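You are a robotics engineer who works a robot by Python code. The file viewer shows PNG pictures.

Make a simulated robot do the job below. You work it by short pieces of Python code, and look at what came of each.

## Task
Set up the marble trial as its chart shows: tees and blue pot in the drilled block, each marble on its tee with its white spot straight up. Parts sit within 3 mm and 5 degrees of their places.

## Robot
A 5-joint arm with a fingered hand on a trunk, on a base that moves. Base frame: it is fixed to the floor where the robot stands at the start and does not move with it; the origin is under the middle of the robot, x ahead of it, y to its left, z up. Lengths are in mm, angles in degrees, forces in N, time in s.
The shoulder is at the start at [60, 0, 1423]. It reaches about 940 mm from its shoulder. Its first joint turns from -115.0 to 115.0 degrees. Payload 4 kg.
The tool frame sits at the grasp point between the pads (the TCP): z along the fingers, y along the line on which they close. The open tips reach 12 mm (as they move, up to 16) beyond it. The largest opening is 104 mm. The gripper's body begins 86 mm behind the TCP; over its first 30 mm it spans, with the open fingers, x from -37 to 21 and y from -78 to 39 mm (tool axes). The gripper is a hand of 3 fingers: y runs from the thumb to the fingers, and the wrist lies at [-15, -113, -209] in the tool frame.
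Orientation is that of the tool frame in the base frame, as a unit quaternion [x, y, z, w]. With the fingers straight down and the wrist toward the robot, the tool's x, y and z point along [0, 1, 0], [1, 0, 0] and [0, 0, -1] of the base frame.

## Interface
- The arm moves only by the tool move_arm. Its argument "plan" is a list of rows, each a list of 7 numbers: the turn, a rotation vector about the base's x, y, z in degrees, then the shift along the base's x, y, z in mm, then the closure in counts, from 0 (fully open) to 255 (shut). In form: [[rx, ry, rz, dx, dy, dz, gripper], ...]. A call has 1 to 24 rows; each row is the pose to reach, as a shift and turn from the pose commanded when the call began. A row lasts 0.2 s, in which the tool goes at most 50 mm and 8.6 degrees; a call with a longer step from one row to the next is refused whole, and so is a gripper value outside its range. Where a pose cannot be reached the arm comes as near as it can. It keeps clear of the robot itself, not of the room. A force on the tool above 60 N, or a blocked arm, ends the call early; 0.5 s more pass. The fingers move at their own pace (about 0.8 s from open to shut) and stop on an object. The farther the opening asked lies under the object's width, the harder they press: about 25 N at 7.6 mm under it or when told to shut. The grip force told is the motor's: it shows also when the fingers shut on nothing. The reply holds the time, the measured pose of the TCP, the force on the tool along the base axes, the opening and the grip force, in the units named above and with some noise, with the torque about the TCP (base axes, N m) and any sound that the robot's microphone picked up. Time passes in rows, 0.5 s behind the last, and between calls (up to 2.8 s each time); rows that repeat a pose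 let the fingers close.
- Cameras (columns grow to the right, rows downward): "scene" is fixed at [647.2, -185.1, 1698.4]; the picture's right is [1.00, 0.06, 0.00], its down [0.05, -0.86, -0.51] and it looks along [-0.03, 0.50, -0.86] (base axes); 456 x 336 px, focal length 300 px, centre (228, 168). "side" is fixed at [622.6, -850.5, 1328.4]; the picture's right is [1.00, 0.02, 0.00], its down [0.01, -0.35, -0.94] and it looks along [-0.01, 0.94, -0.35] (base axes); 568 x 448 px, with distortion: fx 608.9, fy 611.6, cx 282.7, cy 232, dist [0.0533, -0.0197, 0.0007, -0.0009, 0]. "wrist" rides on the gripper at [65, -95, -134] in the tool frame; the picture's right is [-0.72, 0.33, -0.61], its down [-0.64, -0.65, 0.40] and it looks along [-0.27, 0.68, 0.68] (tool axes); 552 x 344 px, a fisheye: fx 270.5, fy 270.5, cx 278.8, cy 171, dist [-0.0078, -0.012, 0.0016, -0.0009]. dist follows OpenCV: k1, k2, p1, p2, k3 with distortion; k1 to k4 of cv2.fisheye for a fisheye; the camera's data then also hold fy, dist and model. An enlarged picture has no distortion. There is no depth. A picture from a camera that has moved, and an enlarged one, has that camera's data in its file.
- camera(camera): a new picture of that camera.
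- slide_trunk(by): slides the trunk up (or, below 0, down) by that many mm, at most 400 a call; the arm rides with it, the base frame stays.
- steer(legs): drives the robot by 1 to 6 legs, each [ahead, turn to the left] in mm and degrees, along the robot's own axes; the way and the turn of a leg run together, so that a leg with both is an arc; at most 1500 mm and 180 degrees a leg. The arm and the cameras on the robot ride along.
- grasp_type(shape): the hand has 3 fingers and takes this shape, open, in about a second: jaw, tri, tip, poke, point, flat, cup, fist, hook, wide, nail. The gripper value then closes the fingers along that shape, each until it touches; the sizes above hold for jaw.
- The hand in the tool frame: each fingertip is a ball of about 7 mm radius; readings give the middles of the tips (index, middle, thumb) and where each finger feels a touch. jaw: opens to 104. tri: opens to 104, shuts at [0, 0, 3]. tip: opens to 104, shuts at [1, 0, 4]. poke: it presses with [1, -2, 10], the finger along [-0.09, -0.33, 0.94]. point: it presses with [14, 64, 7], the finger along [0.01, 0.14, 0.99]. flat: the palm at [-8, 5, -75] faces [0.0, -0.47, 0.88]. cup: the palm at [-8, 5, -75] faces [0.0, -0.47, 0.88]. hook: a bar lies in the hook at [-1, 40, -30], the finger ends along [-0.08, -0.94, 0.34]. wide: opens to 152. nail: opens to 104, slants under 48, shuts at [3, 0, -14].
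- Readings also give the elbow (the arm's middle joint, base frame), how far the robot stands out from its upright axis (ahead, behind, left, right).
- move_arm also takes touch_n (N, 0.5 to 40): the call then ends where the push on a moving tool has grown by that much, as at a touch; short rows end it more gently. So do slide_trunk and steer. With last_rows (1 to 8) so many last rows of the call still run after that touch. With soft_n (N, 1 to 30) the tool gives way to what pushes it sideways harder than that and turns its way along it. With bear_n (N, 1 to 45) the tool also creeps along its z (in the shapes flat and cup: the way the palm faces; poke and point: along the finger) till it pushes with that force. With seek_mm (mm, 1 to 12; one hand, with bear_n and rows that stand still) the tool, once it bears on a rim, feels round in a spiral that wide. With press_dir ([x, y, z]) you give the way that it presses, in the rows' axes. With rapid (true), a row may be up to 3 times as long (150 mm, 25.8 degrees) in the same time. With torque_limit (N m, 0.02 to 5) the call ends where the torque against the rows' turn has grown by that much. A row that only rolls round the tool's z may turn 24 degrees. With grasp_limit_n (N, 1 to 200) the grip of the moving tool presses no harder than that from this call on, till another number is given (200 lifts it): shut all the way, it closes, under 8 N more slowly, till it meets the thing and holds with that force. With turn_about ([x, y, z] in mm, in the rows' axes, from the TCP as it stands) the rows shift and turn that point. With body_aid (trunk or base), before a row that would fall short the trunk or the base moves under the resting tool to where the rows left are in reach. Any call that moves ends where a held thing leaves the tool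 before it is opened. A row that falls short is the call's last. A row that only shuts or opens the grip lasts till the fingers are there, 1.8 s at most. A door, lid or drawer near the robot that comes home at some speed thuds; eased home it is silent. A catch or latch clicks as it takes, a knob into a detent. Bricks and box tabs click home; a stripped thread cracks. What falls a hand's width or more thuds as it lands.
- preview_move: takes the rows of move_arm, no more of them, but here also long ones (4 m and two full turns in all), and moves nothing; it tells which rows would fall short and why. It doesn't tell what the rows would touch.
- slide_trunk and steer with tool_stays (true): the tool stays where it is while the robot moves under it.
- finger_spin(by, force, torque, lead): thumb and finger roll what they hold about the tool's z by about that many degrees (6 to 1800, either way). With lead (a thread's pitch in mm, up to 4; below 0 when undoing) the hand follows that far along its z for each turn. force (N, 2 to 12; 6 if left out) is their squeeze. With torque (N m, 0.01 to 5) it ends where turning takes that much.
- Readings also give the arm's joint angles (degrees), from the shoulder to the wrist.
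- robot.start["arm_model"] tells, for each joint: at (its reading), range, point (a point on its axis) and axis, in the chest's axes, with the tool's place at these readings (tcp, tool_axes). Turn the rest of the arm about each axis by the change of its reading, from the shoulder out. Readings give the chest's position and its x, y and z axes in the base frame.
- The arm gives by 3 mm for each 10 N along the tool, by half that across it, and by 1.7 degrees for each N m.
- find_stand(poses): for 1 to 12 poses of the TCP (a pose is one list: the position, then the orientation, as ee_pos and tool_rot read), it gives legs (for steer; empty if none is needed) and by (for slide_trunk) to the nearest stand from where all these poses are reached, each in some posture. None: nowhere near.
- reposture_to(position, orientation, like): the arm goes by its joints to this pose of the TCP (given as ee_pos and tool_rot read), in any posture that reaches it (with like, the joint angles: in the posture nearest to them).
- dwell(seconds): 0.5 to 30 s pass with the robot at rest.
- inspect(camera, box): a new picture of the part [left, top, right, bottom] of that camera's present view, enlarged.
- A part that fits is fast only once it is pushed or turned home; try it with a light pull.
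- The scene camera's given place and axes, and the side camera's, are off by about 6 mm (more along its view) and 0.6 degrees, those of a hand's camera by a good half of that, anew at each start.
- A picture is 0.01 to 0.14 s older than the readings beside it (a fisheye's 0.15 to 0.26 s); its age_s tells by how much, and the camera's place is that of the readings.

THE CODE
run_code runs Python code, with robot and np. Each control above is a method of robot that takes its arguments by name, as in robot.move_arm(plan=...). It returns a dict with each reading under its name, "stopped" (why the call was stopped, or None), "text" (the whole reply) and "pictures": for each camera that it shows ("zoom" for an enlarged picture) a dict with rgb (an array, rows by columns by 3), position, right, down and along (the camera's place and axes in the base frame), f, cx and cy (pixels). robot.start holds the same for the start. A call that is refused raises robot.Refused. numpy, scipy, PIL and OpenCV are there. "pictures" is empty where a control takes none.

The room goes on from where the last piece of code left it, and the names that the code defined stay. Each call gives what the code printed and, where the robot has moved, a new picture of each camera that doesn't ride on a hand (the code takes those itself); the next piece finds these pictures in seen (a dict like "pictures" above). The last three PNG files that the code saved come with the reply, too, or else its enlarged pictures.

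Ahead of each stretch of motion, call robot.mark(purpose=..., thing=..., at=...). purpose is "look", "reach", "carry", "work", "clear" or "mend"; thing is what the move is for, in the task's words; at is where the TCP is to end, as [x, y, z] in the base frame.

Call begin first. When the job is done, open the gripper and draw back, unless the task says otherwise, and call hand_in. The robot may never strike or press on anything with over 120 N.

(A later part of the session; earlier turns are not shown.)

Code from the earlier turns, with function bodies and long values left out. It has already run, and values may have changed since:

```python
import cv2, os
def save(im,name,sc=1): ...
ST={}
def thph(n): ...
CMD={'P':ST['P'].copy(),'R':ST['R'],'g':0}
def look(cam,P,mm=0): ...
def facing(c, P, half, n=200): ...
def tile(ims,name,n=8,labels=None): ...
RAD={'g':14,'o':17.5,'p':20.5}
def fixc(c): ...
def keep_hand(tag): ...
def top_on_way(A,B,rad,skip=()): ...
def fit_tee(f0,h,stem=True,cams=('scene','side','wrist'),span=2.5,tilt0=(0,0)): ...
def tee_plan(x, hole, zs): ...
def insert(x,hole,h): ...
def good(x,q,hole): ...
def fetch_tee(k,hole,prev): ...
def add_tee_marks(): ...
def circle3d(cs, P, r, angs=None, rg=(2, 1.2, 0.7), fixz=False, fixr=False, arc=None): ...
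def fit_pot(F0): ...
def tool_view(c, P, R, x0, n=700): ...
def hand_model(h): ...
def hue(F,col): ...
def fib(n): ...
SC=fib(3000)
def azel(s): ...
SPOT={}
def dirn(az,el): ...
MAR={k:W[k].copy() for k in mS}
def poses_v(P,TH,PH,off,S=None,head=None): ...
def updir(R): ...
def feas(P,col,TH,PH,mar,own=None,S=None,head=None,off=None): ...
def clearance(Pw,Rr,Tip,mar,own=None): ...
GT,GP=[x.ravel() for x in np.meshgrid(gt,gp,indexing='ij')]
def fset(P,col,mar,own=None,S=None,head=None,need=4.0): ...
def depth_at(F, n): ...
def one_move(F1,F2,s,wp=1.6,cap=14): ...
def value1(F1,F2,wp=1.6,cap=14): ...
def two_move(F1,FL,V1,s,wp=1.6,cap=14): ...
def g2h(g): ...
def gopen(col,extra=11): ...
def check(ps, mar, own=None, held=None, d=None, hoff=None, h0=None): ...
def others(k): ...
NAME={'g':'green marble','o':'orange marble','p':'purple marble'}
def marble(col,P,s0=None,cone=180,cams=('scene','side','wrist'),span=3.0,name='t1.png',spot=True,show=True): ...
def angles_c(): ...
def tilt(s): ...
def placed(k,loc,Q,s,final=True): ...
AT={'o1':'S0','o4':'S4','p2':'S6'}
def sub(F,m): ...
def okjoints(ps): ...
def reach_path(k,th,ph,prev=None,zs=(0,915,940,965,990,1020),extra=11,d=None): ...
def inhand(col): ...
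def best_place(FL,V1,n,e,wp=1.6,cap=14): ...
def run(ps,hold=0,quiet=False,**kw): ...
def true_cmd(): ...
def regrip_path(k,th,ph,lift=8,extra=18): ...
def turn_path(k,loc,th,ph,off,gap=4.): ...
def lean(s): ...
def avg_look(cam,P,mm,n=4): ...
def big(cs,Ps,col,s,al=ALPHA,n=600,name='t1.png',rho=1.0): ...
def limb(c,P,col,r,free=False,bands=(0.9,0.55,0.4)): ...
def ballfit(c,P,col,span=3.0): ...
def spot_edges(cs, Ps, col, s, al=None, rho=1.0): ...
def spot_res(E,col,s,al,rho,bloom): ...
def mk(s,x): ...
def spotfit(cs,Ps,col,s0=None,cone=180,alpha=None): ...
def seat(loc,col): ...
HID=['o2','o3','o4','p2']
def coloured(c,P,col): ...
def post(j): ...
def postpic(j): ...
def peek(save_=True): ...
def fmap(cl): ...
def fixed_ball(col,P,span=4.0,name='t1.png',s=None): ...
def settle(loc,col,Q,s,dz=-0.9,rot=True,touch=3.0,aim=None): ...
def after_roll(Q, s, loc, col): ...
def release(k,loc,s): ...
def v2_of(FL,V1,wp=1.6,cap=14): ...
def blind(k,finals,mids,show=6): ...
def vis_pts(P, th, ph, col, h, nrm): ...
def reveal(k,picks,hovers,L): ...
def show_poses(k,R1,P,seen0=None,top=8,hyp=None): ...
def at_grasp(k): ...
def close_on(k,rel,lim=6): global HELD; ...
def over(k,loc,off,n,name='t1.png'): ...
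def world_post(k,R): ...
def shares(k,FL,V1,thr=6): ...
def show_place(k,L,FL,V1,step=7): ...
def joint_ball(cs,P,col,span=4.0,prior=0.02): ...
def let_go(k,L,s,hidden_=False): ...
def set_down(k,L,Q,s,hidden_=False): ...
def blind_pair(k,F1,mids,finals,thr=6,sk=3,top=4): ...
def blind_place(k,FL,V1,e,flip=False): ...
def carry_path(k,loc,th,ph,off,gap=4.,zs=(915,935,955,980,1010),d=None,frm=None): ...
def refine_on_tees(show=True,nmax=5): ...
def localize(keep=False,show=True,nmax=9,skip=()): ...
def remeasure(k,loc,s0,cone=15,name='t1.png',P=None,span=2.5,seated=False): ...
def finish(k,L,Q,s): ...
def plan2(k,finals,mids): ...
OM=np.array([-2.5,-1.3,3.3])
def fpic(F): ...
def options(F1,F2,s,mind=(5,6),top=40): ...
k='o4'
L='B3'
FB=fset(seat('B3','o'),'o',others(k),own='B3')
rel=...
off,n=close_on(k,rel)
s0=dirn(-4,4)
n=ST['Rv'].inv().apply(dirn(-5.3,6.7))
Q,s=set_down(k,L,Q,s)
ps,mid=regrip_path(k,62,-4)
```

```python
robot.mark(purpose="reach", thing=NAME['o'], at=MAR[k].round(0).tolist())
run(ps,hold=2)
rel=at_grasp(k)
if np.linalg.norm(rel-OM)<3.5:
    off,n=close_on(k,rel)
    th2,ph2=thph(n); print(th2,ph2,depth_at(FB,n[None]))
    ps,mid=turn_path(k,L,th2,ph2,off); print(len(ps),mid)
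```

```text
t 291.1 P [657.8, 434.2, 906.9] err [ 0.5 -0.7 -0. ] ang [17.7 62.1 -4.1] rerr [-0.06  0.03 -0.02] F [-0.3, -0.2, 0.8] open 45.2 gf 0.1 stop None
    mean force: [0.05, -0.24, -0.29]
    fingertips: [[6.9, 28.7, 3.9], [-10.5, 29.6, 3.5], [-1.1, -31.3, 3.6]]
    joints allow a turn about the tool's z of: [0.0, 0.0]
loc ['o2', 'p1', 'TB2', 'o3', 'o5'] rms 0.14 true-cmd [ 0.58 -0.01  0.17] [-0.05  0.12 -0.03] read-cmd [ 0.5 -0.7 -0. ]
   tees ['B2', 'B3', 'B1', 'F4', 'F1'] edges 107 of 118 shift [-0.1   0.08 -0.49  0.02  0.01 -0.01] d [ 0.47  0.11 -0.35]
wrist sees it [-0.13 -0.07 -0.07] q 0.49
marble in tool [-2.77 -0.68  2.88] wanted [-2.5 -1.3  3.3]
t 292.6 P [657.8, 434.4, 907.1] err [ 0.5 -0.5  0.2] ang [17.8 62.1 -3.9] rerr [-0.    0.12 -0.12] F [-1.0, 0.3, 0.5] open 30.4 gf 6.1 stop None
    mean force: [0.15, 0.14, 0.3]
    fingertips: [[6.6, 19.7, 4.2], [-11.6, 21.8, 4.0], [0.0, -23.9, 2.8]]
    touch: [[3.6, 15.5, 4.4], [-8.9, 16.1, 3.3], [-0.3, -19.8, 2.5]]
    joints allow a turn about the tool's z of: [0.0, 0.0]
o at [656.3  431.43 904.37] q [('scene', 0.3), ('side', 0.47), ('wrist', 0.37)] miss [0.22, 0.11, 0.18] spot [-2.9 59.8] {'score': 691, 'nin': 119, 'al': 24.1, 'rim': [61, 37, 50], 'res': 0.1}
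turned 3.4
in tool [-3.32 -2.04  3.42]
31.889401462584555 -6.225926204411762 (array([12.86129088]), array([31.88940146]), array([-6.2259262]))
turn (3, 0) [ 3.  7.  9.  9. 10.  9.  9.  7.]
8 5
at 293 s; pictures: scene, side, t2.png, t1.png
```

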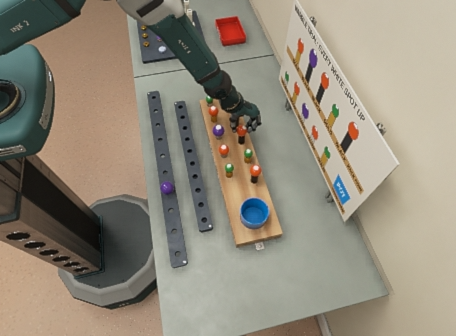

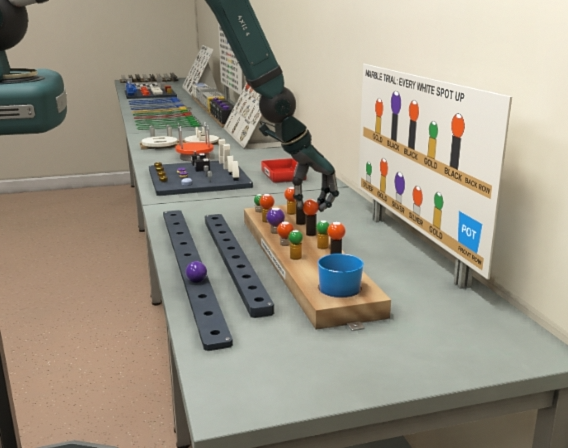

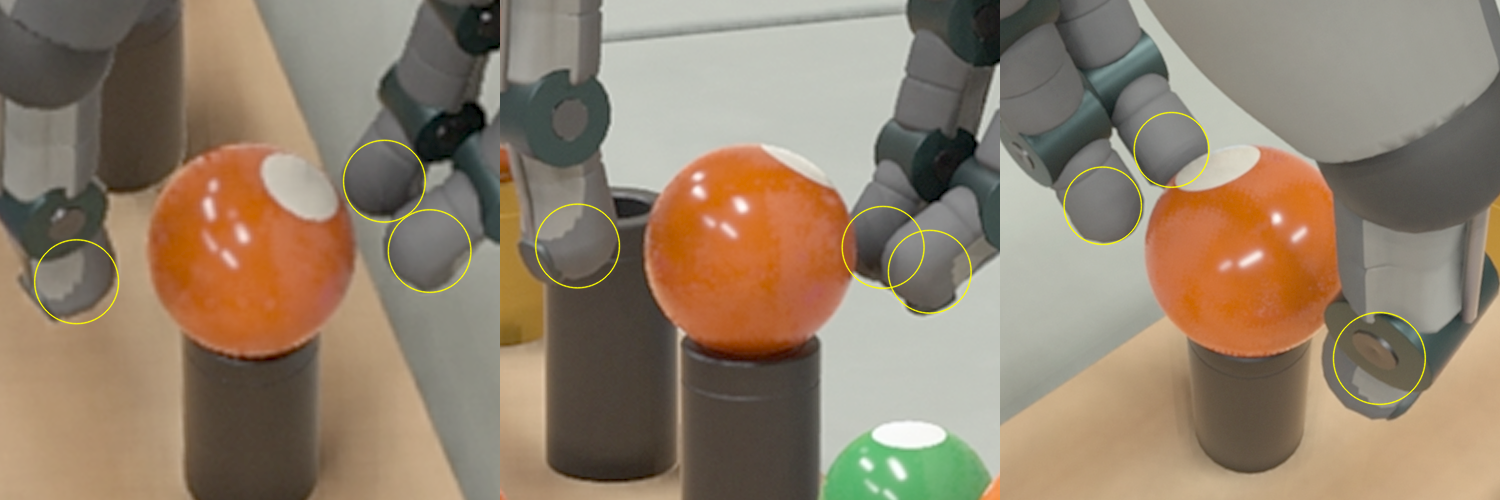

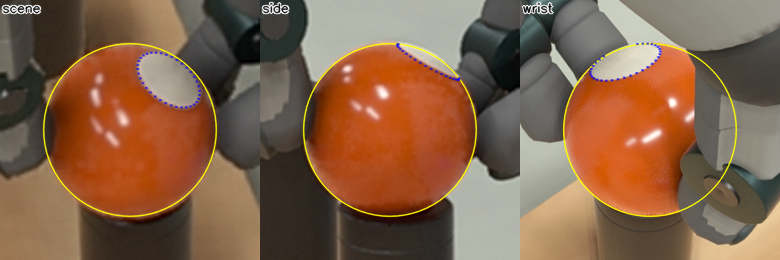

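```python
robot.mark(purpose="work", thing=NAME['o'], at=seat(L,'o').round(0).tolist())
run(ps,hold=2)
Q,s=over(k,L,off,n)
```

```text
t 294.6 P [658.1, 435.2, 912.5] err [ 1.5 -0.2  0.2] ang [18.1 32.3 -6.1] rerr [-0.06  0.42  0.02] F [0.0, 0.2, -1.6] open 29.9 gf 5.9 stop None
    mean force: [0.06, 0.21, -0.54]
    fingertips: [[6.6, 19.7, 4.2], [-11.6, 21.8, 4.0], [0.0, -23.9, 2.8]]
    touch: [[4.6, 15.0, 4.1], [-7.9, 15.9, 3.9], [-0.8, -19.0, 3.3]]
    joints allow a turn about the tool's z of: [0.0, 0.0]
    o4 on B3 off seat [ 0.42 -0.01  5.06] info 56.5 [129, 144, 87] miss [0.0, 0.0, 0.1] marks 16 
      tilt [1.2 0.3] azel [13.8 88.8] {'score': 878, 'nin': 141, 'al': 24.8, 'rim': [81, 47, 50], 'res': 0.1} {'scene': [1.9, 0.8], 'side': [1.0, 0.2], 'wrist': [0.5, 0.0]}
      expected [-19.   89.6] apart 0.9 centre vs hand [-0.9 -0.2  0.1]
at 295 s; pictures: scene, side, t1.png, t2.png
```

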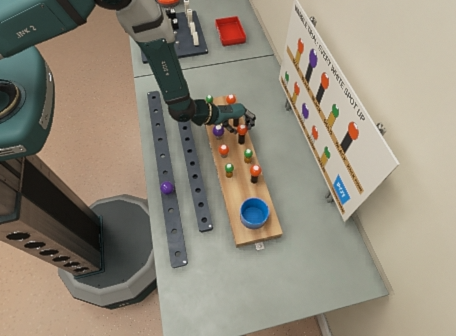

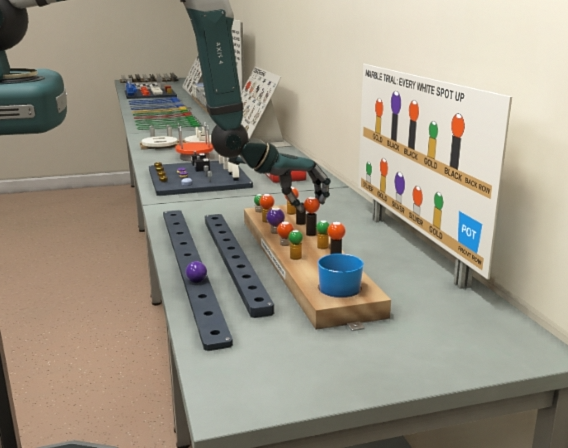

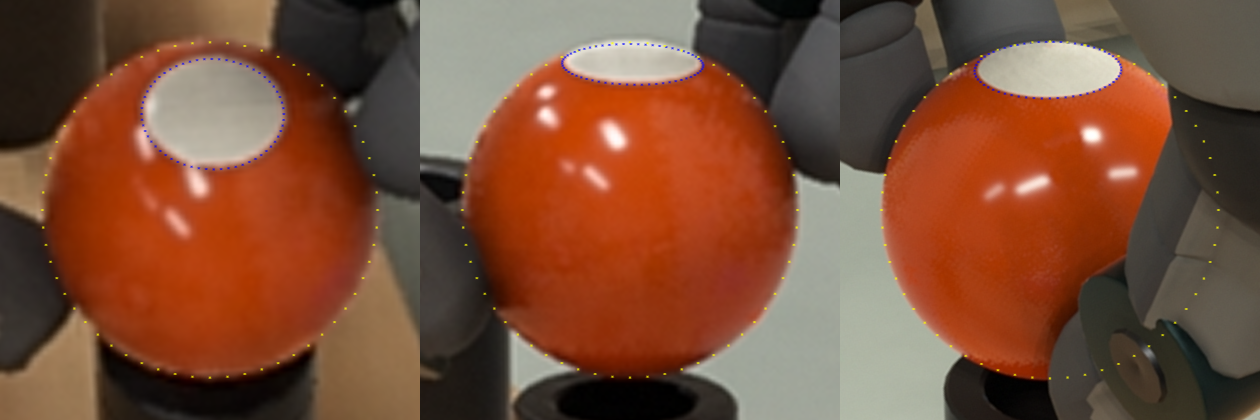

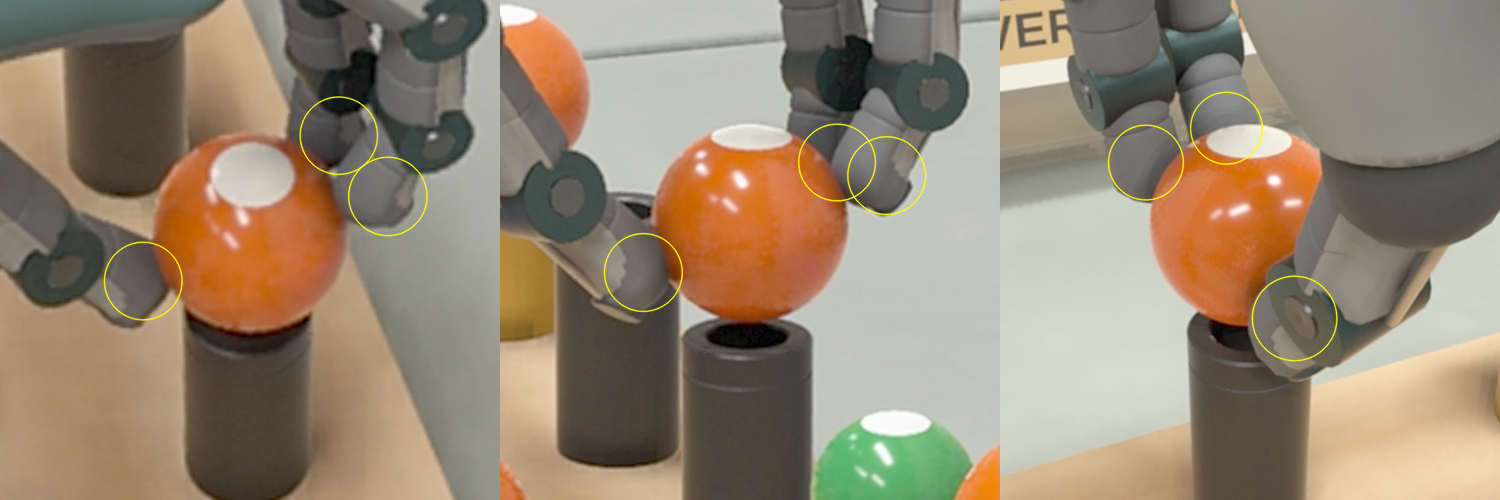

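```python
Q,s,rel_=finish(k,L,Q,s)
print(rel_, lean(s))
```

```text
to 30.7 -5.9 [5. 2.]
t 295.6 P [658.1, 436.0, 906.7] err [1.9 0.6 0.2] ang [18.  30.8 -6.1] rerr [-0.21  0.05  0.1 ] F [0.2, 0.5, -0.1] open 29.9 gf 5.7 stop None
    mean force: [0.31, 0.15, -0.54]
    fingertips: [[6.6, 19.7, 4.2], [-11.6, 21.8, 4.0], [0.0, -23.9, 2.8]]
    touch: [[4.6, 14.4, 4.2], [-9.6, 16.1, 4.9], [-0.6, -19.2, 2.9]]
    joints allow a turn about the tool's z of: [0.0, 0.0]
    o4 on B3 off seat [-0.16 -0.18  0.  ] info 52.8 [132, 143, 86] miss [0.0, 0.1, 0.2] marks 16 
      tilt [-0.2  0.2] azel [127.9  89.7] {'score': 911, 'nin': 139, 'al': 24.7, 'rim': [81, 47, 49], 'res': 0.06} {'scene': [0.3, 0.2], 'side': [-0.2, 0.4], 'wrist': [-0.8, 0.1]}
after roll [0.5 0.7]
    o4 on B3 off seat [-0.29 -0.08 -0.13] info 64.7 [144, 156, 109] miss [0.1, 0.0, 0.0] marks 16 
      tilt [-0.   0.3] azel [93.4 89.7] {'score': 902, 'nin': 145, 'al': 24.7, 'rim': [82, 45, 51], 'res': 0.09} {'scene': [0.7, 0.2], 'side': [-0.1, 0.5], 'wrist': [-0.6, 0.3]}
LEAN 0.3
True 0.26958493756186774
at 297 s; pictures: scene, side, t1.png, t2.png
```

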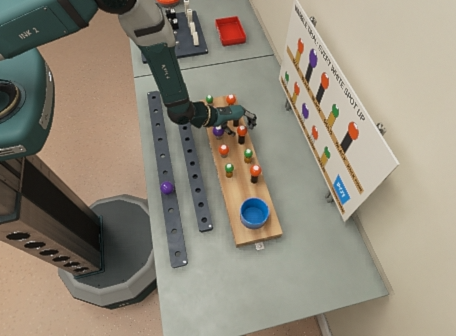

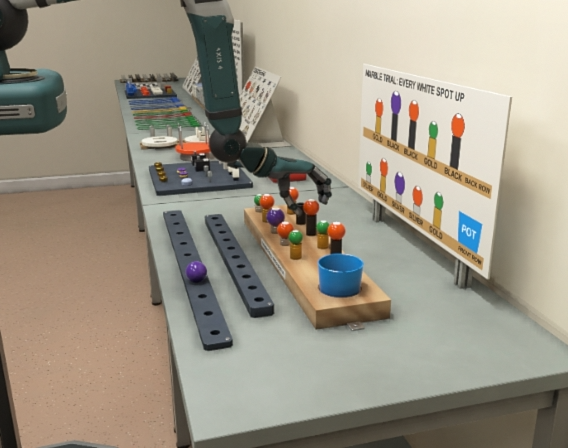

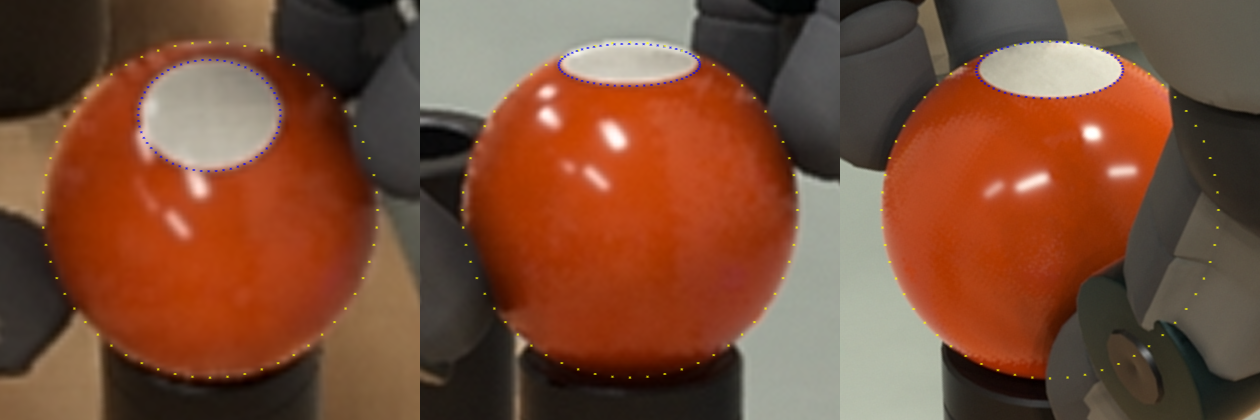

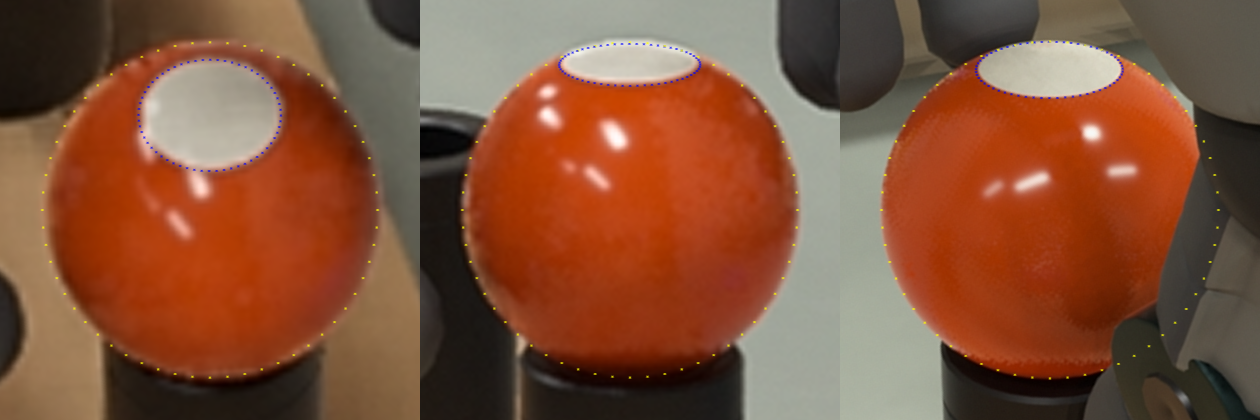

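```python
placed(k,L,Q,s)
k='p2'; L='B2'; DAVG=np.array([1.1,-0.3,-0.2])
F1p=fset(MAR[k],'p',others(k),own=AT[k]); FP=fset(seat(L,'p'),'p',others(k),own=L); VP=value1(FP,FP)
blind_pair(k,F1p,['B2'],['B2'],sk=1)
for a_ in (28,31,34,37,40): print(a_,[round(F1p['all'][(GT==a_)&(GP==b_)][0],1) for b_ in (-48,-52,-56,-60,-64,-68)])
for a_ in (-2,1,4,7,10): print(a_,[round(FP['all'][(GT==a_)&(GP==b_)][0],1) for b_ in (36,40,44,48,52,56,60)])
ps,mid=reach_path(k,34,-60,prev='o4'); print(len(ps),mid,np.round(ps[-1][3]))
```

```text
(0.854, 0, 0.93, 'B2', (34.0, -60.0), (-2.0, 48.0), 10, 6)
(0.854, 0, 0.93, 'B2', (34.0, -64.0), (-2.0, 44.0), 7, 6)
(0.688, 1, 0.78, 'B2', (130.0, -132.0), (7.0, -64.0), 8, 7)
(0.666, 1, 0.76, 'B2', (130.0, -136.0), (7.0, -64.0), 9, 7)
28 [9.7, 10.6, 11.5, 10.8, 9.5, 8.0]
31 [10.9, 11.7, 11.3, 10.1, 8.7, 7.0]
34 [12.0, 11.7, 10.5, 9.3, 7.7, 6.1]
37 [12.1, 10.9, 9.7, 8.2, 6.7, 5.2]
40 [11.2, 10.0, 8.6, 7.2, 5.7, 4.2]
-2 [4.9, 6.0, 7.2, 8.4, 7.1, 3.0, -0.9]
1 [5.8, 6.9, 8.0, 9.2, 7.4, 3.4, -0.6]
4 [6.7, 7.8, 8.9, 10.0, 7.7, 3.7, -0.3]
7 [7.7, 8.7, 9.8, 10.9, 8.0, 3.9, -0.0]
10 [8.6, 9.6, 10.6, 11.7, 8.3, 4.2, -0.1]
reach z 939 [15. 25. 25. 25. 25. 25. 25. 25. 25. 25. 15.  9.] 
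   marbles [ 3.  7. 16. 25. 25. 25. 25. 25. 21.  6.  3.  3.]
12 9 [ 13.  87. 134. -97. -60.]
at 297 s; pictures: none, as the robot has not moved
```

```python
rows=[list((p[1]*CMD['R'].inv()).as_rotvec(degrees=True))+list(p[0]-CMD['P'])+[float(p[2])] for p in ps]
pv=robot.preview_move(plan=rows); print(pv['text'])
```

```text
every row is in reach
fingertips at the last pose, as now bent (base frame): [[445.0, 269.0, 827.0], [453.0, 261.0, 839.0], [406.0, 221.0, 832.0]]
at 297 s; pictures: scene, side
```

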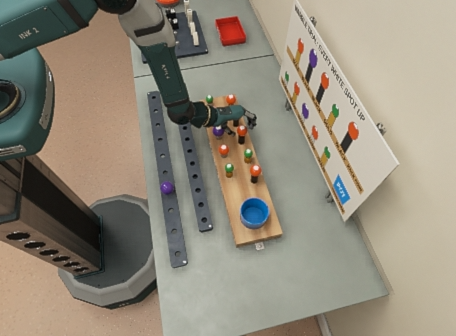

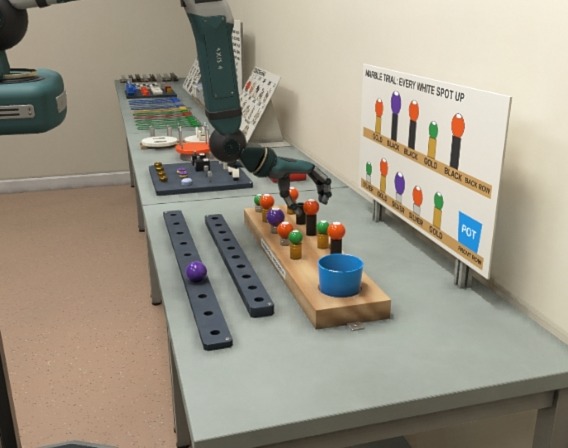

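```python
robot.mark(purpose="reach", thing=NAME['p'], at=MAR[k].round(0).tolist())
run(ps,hold=3)
rel=at_grasp(k)
```

```text
t 299.7 P [426.2, 245.4, 833.7] err [ 1.9 -0.9 -0.5] ang [  4.2  34.  -60. ] rerr [ 0.04 -0.02 -0.2 ] F [-0.1, 0.1, -1.1] open 51.1 gf 0.1 stop None
    mean force: [-0.02, -0.11, 0.01]
    fingertips: [[5.2, 33.2, 4.0], [-10.8, 32.6, 3.5], [-0.5, -34.0, 3.3]]
    joints allow a turn about the tool's z of: [0.0, 0.0]
loc ['p1'] rms 0.04 true-cmd [ 1.71 -0.9   1.28] [ 0.2  -0.22 -0.21] read-cmd [ 1.9 -0.9 -0.5]
wrist sees it [-0.21 -0.32 -0.62] q 0.44
spot? [-124.1   34.6] {'score': 23, 'nin': 21, 'al': 24.5}
marble in tool [-0.44 -1.63  4.19] wanted [-2.5 -1.3  3.3]
at 300 s; pictures: scene, side, t2.png
```

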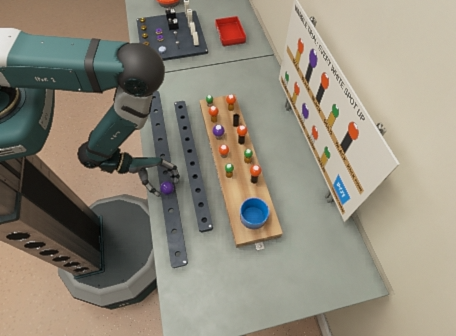

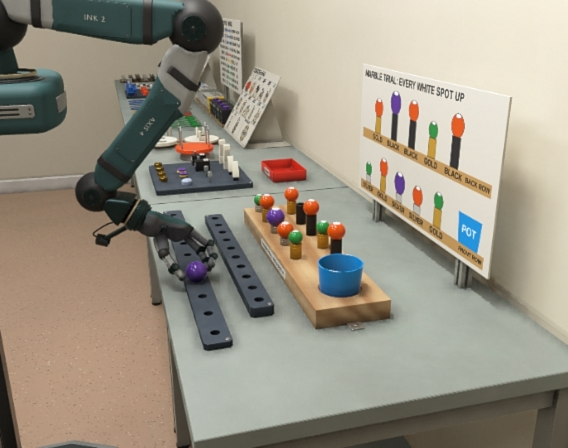

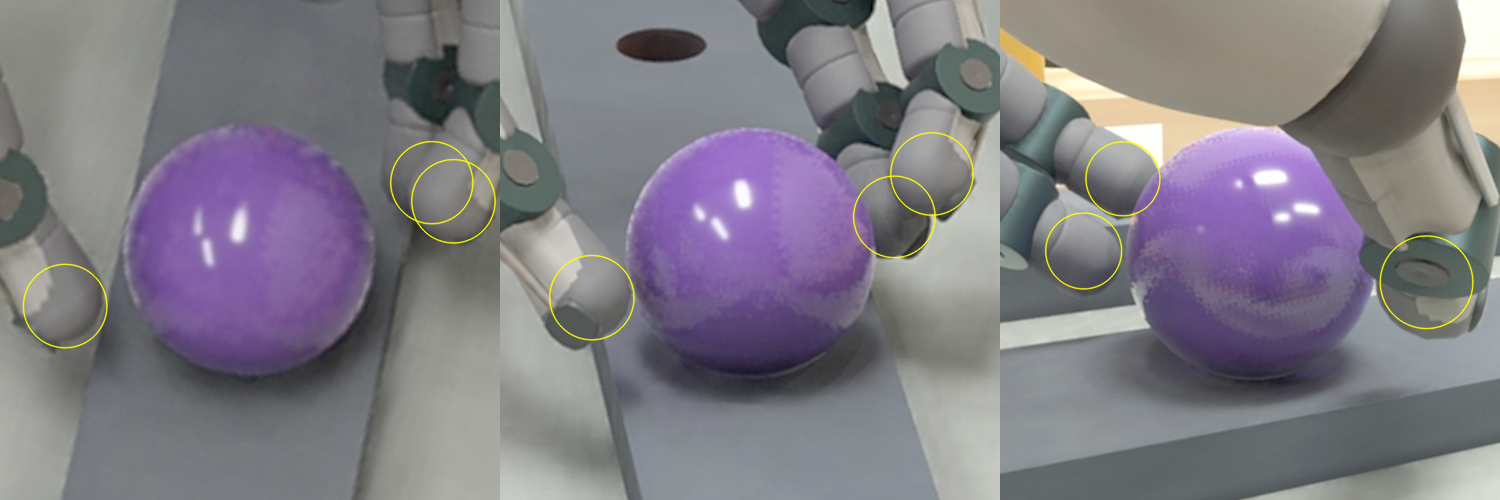

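```python
off,n=close_on(k,rel,lim=7)
print(off,n)
if n is None:
    print(blind_place(k,FP,VP,angles_c())); shares(k,FP,VP)
frm=AT.pop(k); DAVG=np.array([1.0,0,-0.9])
ps,cl=carry_path(k,L,0,46,off,frm=frm); print(len(ps))
```

```text
t 301.5 P [424.9, 245.9, 832.4] err [ 1.4 -0.7  0.1] ang [  4.2  34.  -60. ] rerr [ 0.04 -0.02 -0.26] F [0.7, 0.2, -0.3] open 35.9 gf 6.8 stop None
    mean force: [0.17, 0.15, 0.08]
    fingertips: [[6.1, 23.2, 4.3], [-11.1, 25.2, 4.4], [0.6, -27.3, 3.1]]
    touch: [[3.6, 18.7, 3.5], [-8.8, 18.6, 4.0], [-0.8, -21.4, 2.8]]
    joints allow a turn about the tool's z of: [0.0, 0.0]
p at [427.09 241.77 833.3 ] q [('scene', 0.37), ('side', 0.51), ('wrist', 0.31)] miss [0.23, 0.17, 0.6] spot [ -4.5 -10.8] {'score': 12, 'nin': 11, 'al': 24.4}
in tool [-2.56 -1.62  3.5 ]
[-2.56127367 -1.62286408  3.50419649] None
blind place -2.0 48.0 dep 6.0 share 0.85 of 498
(-2.0, 48.0)
[(-2.0, 48.0, 0.85), (-2.0, 44.0, 0.83), (-2.0, 40.0, 0.81), (1.0, 48.0, 0.81), (1.0, 44.0, 0.79)]
[(109.0, -124.0, 0.31), (109.0, -128.0, 0.29), (112.0, -140.0, 0.29), (115.0, -164.0, 0.29), (106.0, -124.0, 0.28)]
now 0.018072289156626505 498
carry z 930 [ 5. 22. 25. 25. 25. 25. 25. 25. 25. 25. 25. 20. 13.  9.  9. 17. 22. 14.  7.]
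19
at 301 s; pictures: scene, side, t1.png, t3.png
```

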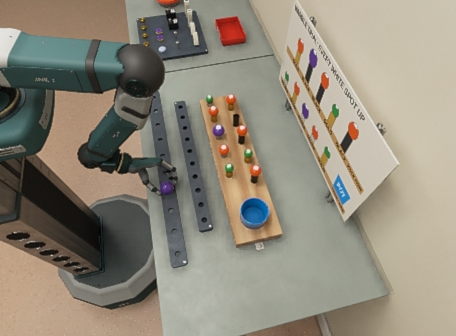

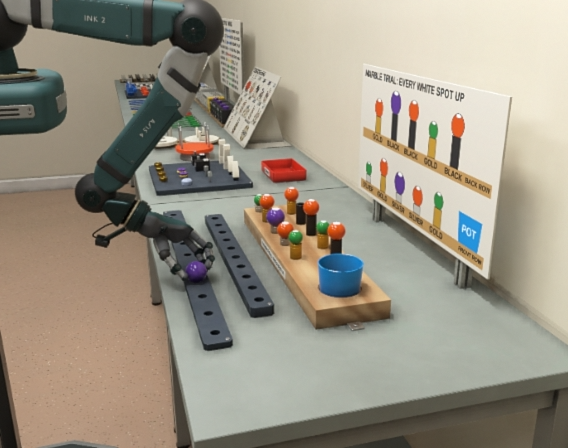

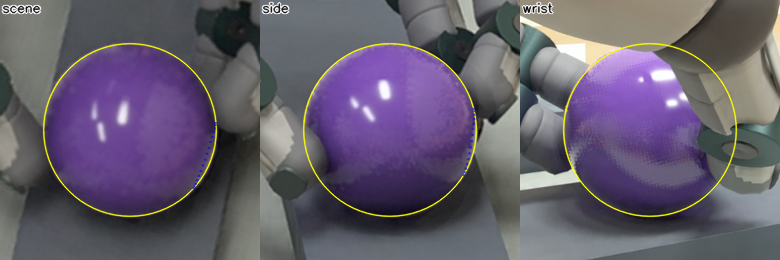

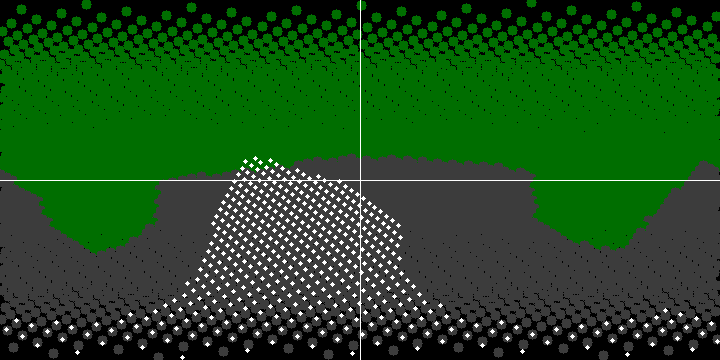

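```python
for z in (940,950,960):
    ps_,cl_=carry_path(k,L,0,46,off,frm=frm,zs=(z,)); print(z,len(ps_))
```

```text
carry z 940 [ 5. 22. 25. 25. 25. 25. 25. 25. 25. 25. 25. 25. 22. 18. 18. 25. 25. 14.  7.]
940 19
Traceback (most recent call last):
  File "code158", line 2, in <module>
    ps_,cl_=carry_path(k,L,0,46,off,frm=frm,zs=(z,)); print(z,len(ps_))
            ~~~~~~~~~~^^^^^^^^^^^^^^^^^^^^^^^^^^^^^^
  File "code88", line 19, in carry_path
    assert best is not None,'no path'
           ^^^^^^^^^^^^^^^^
AssertionError: no path
at 301 s; pictures: none, as the robot has not moved
```

```python
ps,cl=carry_path(k,L,0,46,off,frm=frm,zs=(938,))
print(np.round([p[3] for p in ps]).astype(int)[:, :].max(0), np.round([p[3] for p in ps]).astype(int).min(0))
rows=[list((p[1]*CMD['R'].inv()).as_rotvec(degrees=True))+list(p[0]-CMD['P'])+[float(p[2])] for p in ps]
pv=robot.preview_move(plan=rows); print(pv['text'])
if 'every row is in reach' in pv['text']:
    robot.mark(purpose="carry", thing=NAME['p'], at=seat(L,'p').round(0).tolist())
    run(ps,hold=3)
    Q,s=over(k,L,off,None)
```

```text
carry z 938 [ 5. 22. 25. 25. 25. 25. 25. 25. 25. 25. 25. 25. 20. 16. 16. 24. 24. 14.  7.]
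[ 13  87 146 -95  46] [ -5  68  98 -97 -60]
every row is in reach
fingertips at the last pose, as now bent (base frame): [[653.0, 504.0, 932.0], [659.0, 493.0, 921.0], [615.0, 514.0, 900.0]]
t 306.0 P [635.0, 504.9, 914.6] err [ 2.2 -0.1 -2. ] ang [22.8  0.2 46. ] rerr [-0.07  0.23 -0.02] F [-0.2, -0.1, -0.4] open 35.6 gf 7.1 stop None
    mean force: [-0.25, 0.16, -0.59]
    fingertips: [[6.1, 23.2, 4.3], [-11.1, 25.2, 4.4], [0.6, -27.3, 3.1]]
    touch: [[3.7, 18.6, 3.3], [-10.2, 19.3, 3.7], [-0.6, -22.6, 3.5]]
    joints allow a turn about the tool's z of: [0.0, 0.0]
    p2 on B2 off seat [0.2  0.46 5.55] info 45.5 [37, 102, 105] miss [0.0, 0.0, 0.1] marks 7 
      tilt [-55.3  -1.7] azel [-178.   -34.6] {'score': 204, 'nin': 17, 'al': 25.0, 'rim': [0, 0, 17], 'res': 0.07} {}
      centre vs hand [-0.2 -0.5 -0.5]
at 306 s; pictures: scene, side, t1.png, t2.png
```

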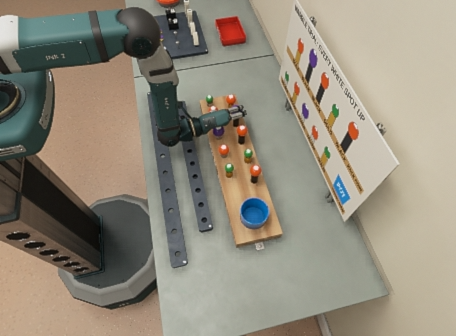

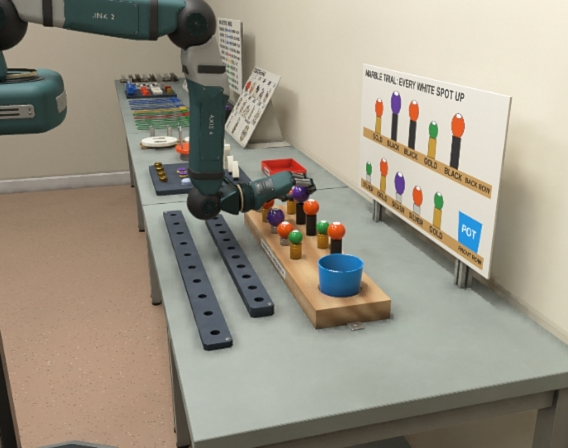

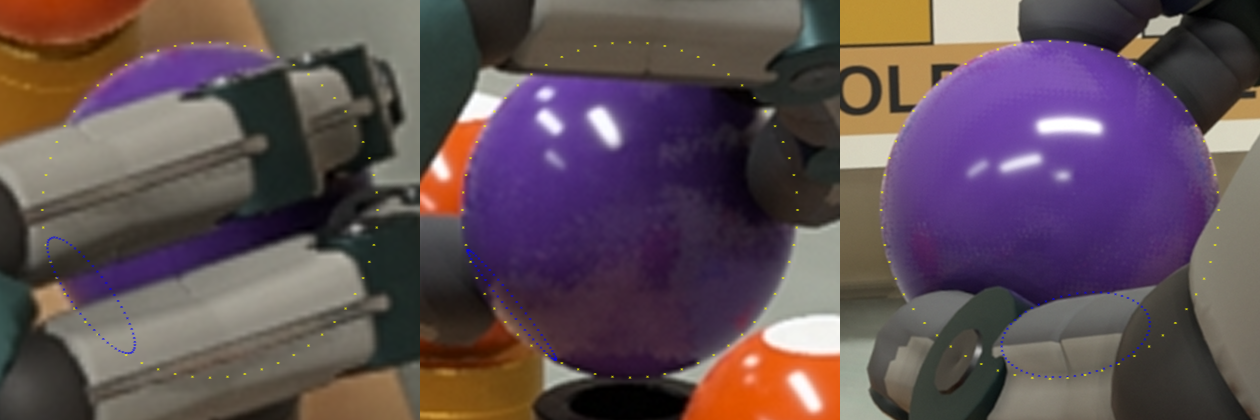

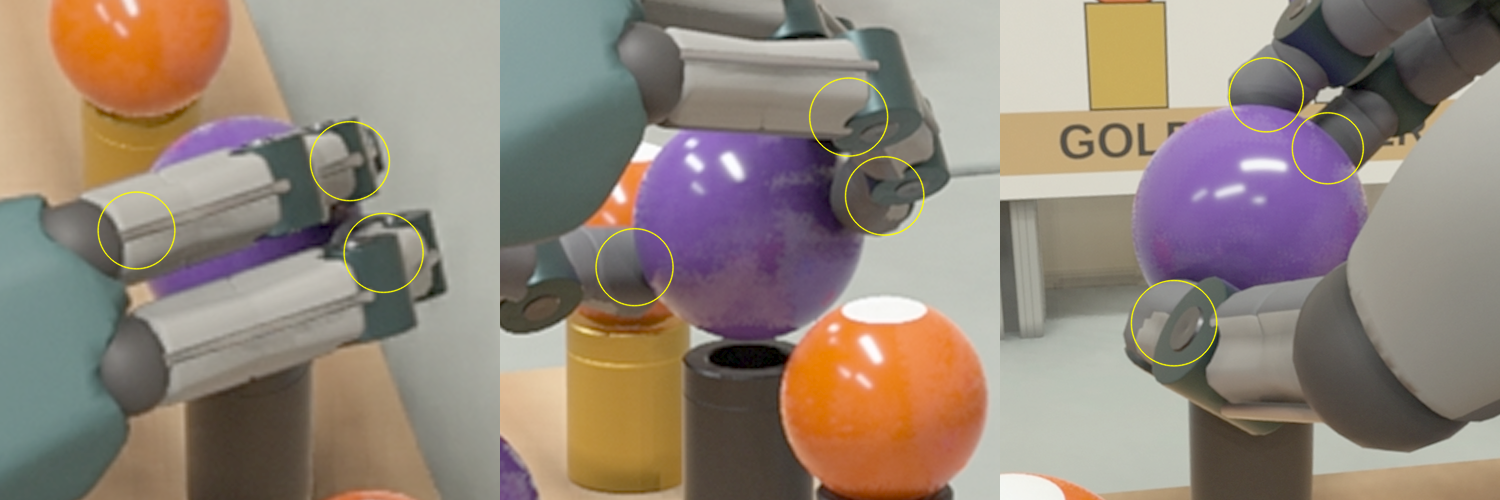

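```python
shares(k,FP,VP)
cs=[look(c,Q,RAD['p']*2.6) for c in('scene','side','wrist')]
tile([(255*(facing(fixc(c),Q,RAD['p']*1.25,520)[0]/255.)**0.6).astype(np.uint8) for c in cs],'t1.png')
H=(ST['Rv']*ST['Rpick'].inv()).apply(SC[post(k)]); n_=ST['Rv'].inv().apply(H); print('direct share',(depth_at(FP,n_)[0]>3).mean())
```

```text
[(-2.0, 48.0, 0.77), (-2.0, 44.0, 0.75), (-2.0, 40.0, 0.71), (1.0, 48.0, 0.71), (1.0, 44.0, 0.68)]
[(109.0, -124.0, 0.25), (109.0, -128.0, 0.22), (106.0, -124.0, 0.22), (109.0, -132.0, 0.2), (106.0, -128.0, 0.19)]
now 0.7055214723926381 326
direct share 0.0
at 306 s; pictures: t3.png, t1.png
```

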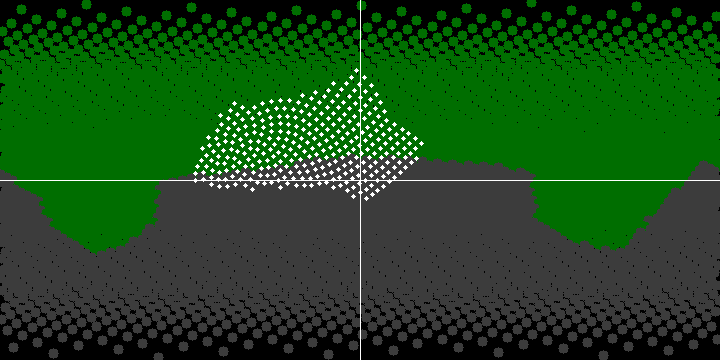

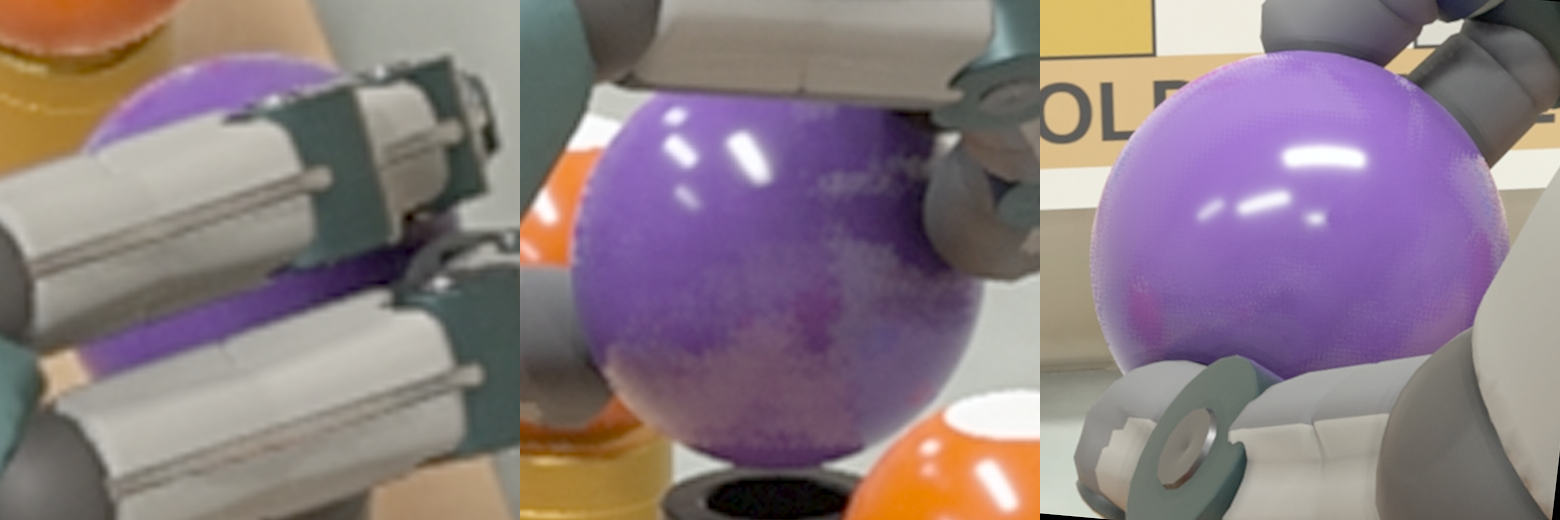

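```python
robot.mark(purpose="carry", thing=NAME['p'], at=seat(L,'p').round(0).tolist())
Q,s=set_down(k,L,Q,s,hidden_=True)
save(cv2.resize(postpic(k),None,fx=2,fy=2),'t3.png')
```

```text
to -0.0 46.0 [6. 2.]
t 307.0 P [633.7, 503.5, 910.8] err [ 1.1 -1.1  0.3] ang [22.8  0.1 46. ] rerr [-0.06  0.03  0.01] F [0.4, 0.0, 1.6] open 35.3 gf 7.1 stop None
    mean force: [-0.18, -0.2, 0.44]
    fingertips: [[6.1, 23.2, 4.3], [-11.1, 25.2, 4.4], [0.6, -27.3, 3.1]]
    touch: [[3.7, 18.8, 4.0], [-9.8, 20.0, 3.6], [-0.8, -21.7, 3.1]]
    joints allow a turn about the tool's z of: [0.0, 0.0]
    p2 on B2 off seat [-0.24 -0.52  0.67] info 36.5 [40, 61, 107] miss [0.0, 0.0, 0.0] marks 6 
      tilt [-54.2  -1.8] azel [-177.8  -35.8] {'score': 209, 'nin': 14, 'al': 24.6, 'rim': [0, 0, 18], 'res': 0.09} {}
    p2 on B2 off seat [-0.2   0.13  0.45] info 45.6 [47, 87, 117] miss [0.0, 0.0, 0.1] marks 6 
      tilt [-50.1  -2.2] azel [-177.1  -39.8] {'score': 125, 'nin': 0, 'al': 24.4} {}
at 308 s; pictures: scene, side, t1.png, t2.png, t3.png
```

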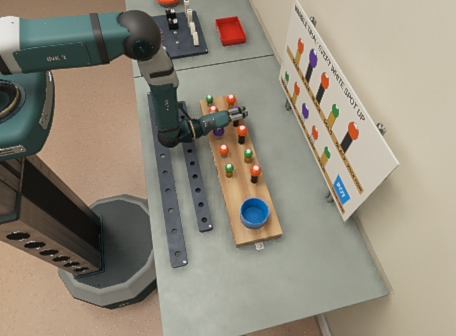

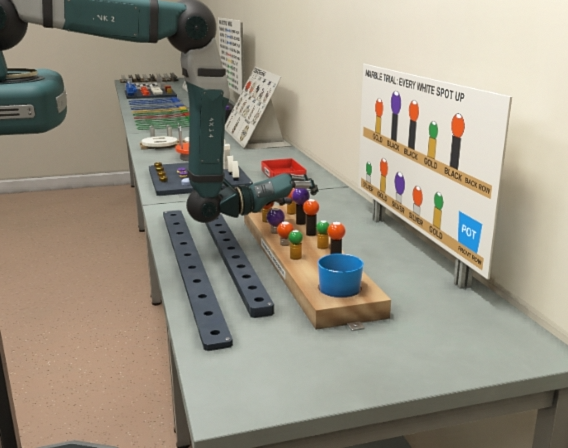

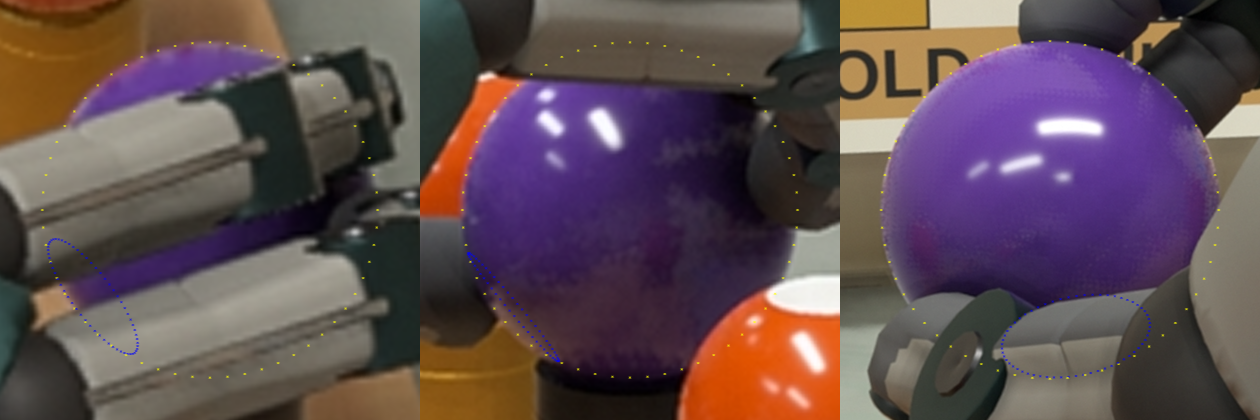

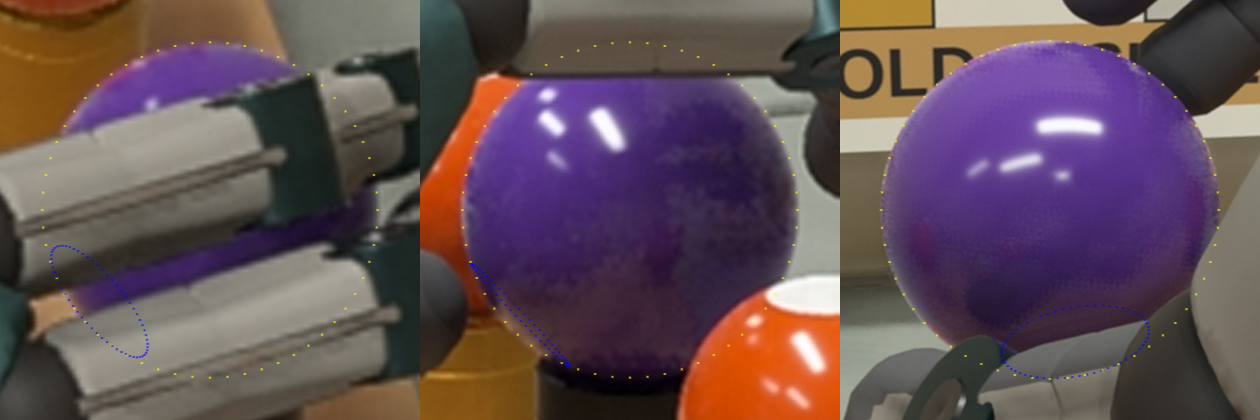

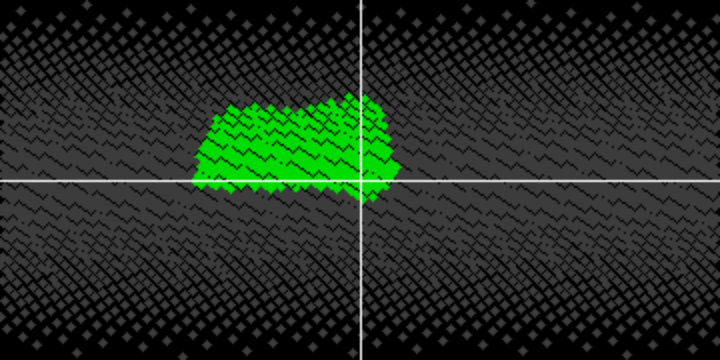

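```python
H=SC[post(k)]; print(len(H))
G=sub(FP,(FP['dep']>=4)&(FP['th']<90)&(FP['th']>40))
res=[]
for i in range(len(G['th'])):
    d2=depth_at(FP,H@G['M'][i])[0]
    res.append(((d2>2).mean(),(d2>5).mean(),G['th'][i],G['ph'][i],round(G['dep'][i],1),round(G['cl'][i],1)))
for r_ in sorted(res,reverse=True)[:25]: print(np.round(r_,2))
for a_ in (73,76,79,82,85,88): print(a_,[round(FP['all'][(GT==a_)&(GP==b_)][0],1) for b_ in (-32,-24,-16,-8,0,8,16,24)])
```

```text
276
[  0.53   0.44  82.   -24.     4.8    8.1 ]
[  0.53   0.43  82.   -20.     5.1    8.3 ]
[  0.52   0.42  82.   -16.     5.3    8.4 ]
[  0.52   0.42  82.   -12.     5.3    8.5 ]
[  0.52   0.42  82.   -28.     4.6    8.  ]
[ 0.51  0.42 82.   -8.    5.1   8.6 ]
[  0.51   0.42  82.   -32.     4.5    7.8 ]
[  0.51   0.42  82.   -36.     4.3    7.6 ]
[  0.51   0.41  82.   -44.     4.1    7.2 ]
[  0.5    0.41  82.   -40.     4.2    7.4 ]
[ 0.5  0.4 82.  -4.   4.8  8.7]
[ 0.47  0.39 82.    0.    4.6   8.8 ]
[  0.47   0.36  79.   -24.     7.7    9.  ]
[  0.46   0.37  79.   -28.     7.5    8.8 ]
[  0.46   0.38  79.   -16.     8.1    9.4 ]
[ 0.46  0.38 82.    4.    4.5   8.7 ]
[  0.46   0.37  79.   -20.     7.9    9.2 ]
[  0.45   0.37  79.   -12.     8.1    9.6 ]
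[ 0.45  0.36 79.   -8.    7.9   9.7 ]
[  0.45   0.35  79.   -36.     7.1    8.3 ]
[  0.44   0.35  79.   -32.     7.4    8.6 ]
[ 0.44  0.35 82.    8.    4.3   8.6 ]
[ 0.44  0.35 79.   -4.    7.7   9.8 ]
[  0.43   0.36  79.   -40.     6.5    8.1 ]
[  0.43   0.36  79.   -44.     6.     7.8 ]
73 [10.2, 10.8, 11.4, 11.9, 12.2, 11.9, 11.4, 10.8]
76 [9.4, 9.9, 10.4, 10.8, 11.1, 10.8, 10.4, 9.9]
79 [8.6, 9.0, 9.4, 9.7, 10.0, 9.7, 9.4, 9.0]
82 [7.8, 8.1, 8.4, 8.6, 8.8, 8.6, 8.4, 8.1]
85 [7.1, 7.3, 7.4, 7.6, 7.7, 7.6, 7.4, 7.3]
88 [6.3, 6.4, 6.5, 6.6, 6.6, 6.6, 6.5, 6.4]
at 308 s; pictures: none, as the robot has not moved
```

```python
DAVG=np.array([0.6,0.1,-0.9])
ps,mid=regrip_path(k,82,-20); print(len(ps),mid)
rows=[list((p[1]*CMD['R'].inv()).as_rotvec(degrees=True))+list(p[0]-CMD['P'])+[float(p[2])] for p in ps]
pv=robot.preview_move(plan=rows[:24]); print(pv['text'])
```

```text
regrip lift (8, 0) [10. 11. 12. 14. 17. 20. 21. 22. 24. 25. 25. 25. 25. 25. 23. 20. 16. 15. 14.] 
   own [4. 6. 5. 4. 4. 4. 5. 5. 6. 6. 7. 8. 8. 6. 5. 4. 4. 4. 4.]
19 7.0
every row is in reach
fingertips at the last pose, as now bent (base frame): [[651.0, 533.0, 889.0], [664.0, 521.0, 889.0], [614.0, 487.0, 923.0]]
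at 308 s; pictures: scene, side
```

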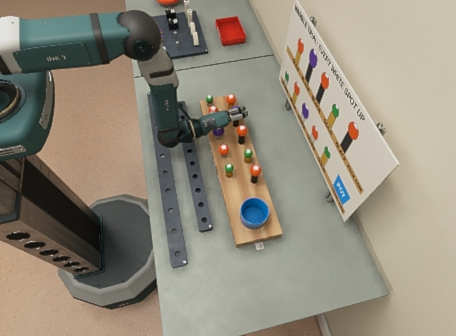

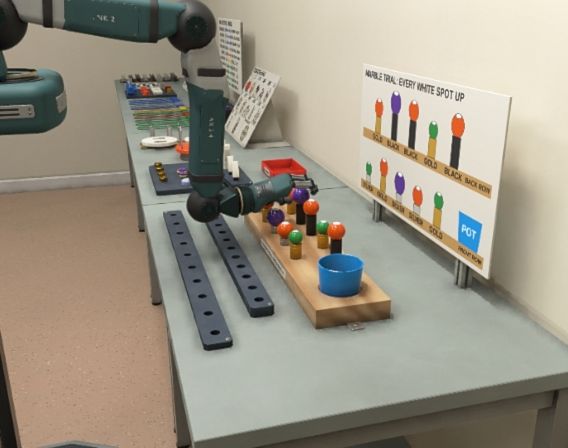

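```python
robot.mark(purpose="reach", thing=NAME['p'], at=MAR[k].round(0).tolist())
run(ps,hold=3)
rel=at_grasp(k)
```

```text
t 312.6 P [635.5, 509.1, 910.3] err [ 1.  -0.9  0.8] ang [ 26.5  82.1 -19.9] rerr [-0.01  0.07 -0.13] F [-0.5, -0.1, -0.2] open 52.3 gf 0.1 stop None
    mean force: [-0.06, 0.0, 0.25]
    fingertips: [[5.8, 34.2, 4.3], [-11.1, 32.9, 4.6], [0.1, -34.0, 2.8]]
    joints allow a turn about the tool's z of: [0.0, 0.0]
loc ['o2', 'o3', 'g1', 'p1', 'o4'] rms 0.28 true-cmd [ 0.2  -0.4   0.25] [-0.04  0.1  -0.1 ] read-cmd [ 1.  -0.9  0.8]
   tees ['B2', 'B1', 'F1', 'B3'] edges 39 of 40 shift [ 0.17  0.05 -0.65  0.   -0.02 -0.04] d [ 0.41 -0.38 -0.38]
spot? [-42.1  34.8] {'score': 41, 'nin': 16, 'al': 24.4}
marble in tool [-2.35 -1.14  2.33] wanted [-2.5 -1.3  3.3]
at 313 s; pictures: scene, side, t2.png
```

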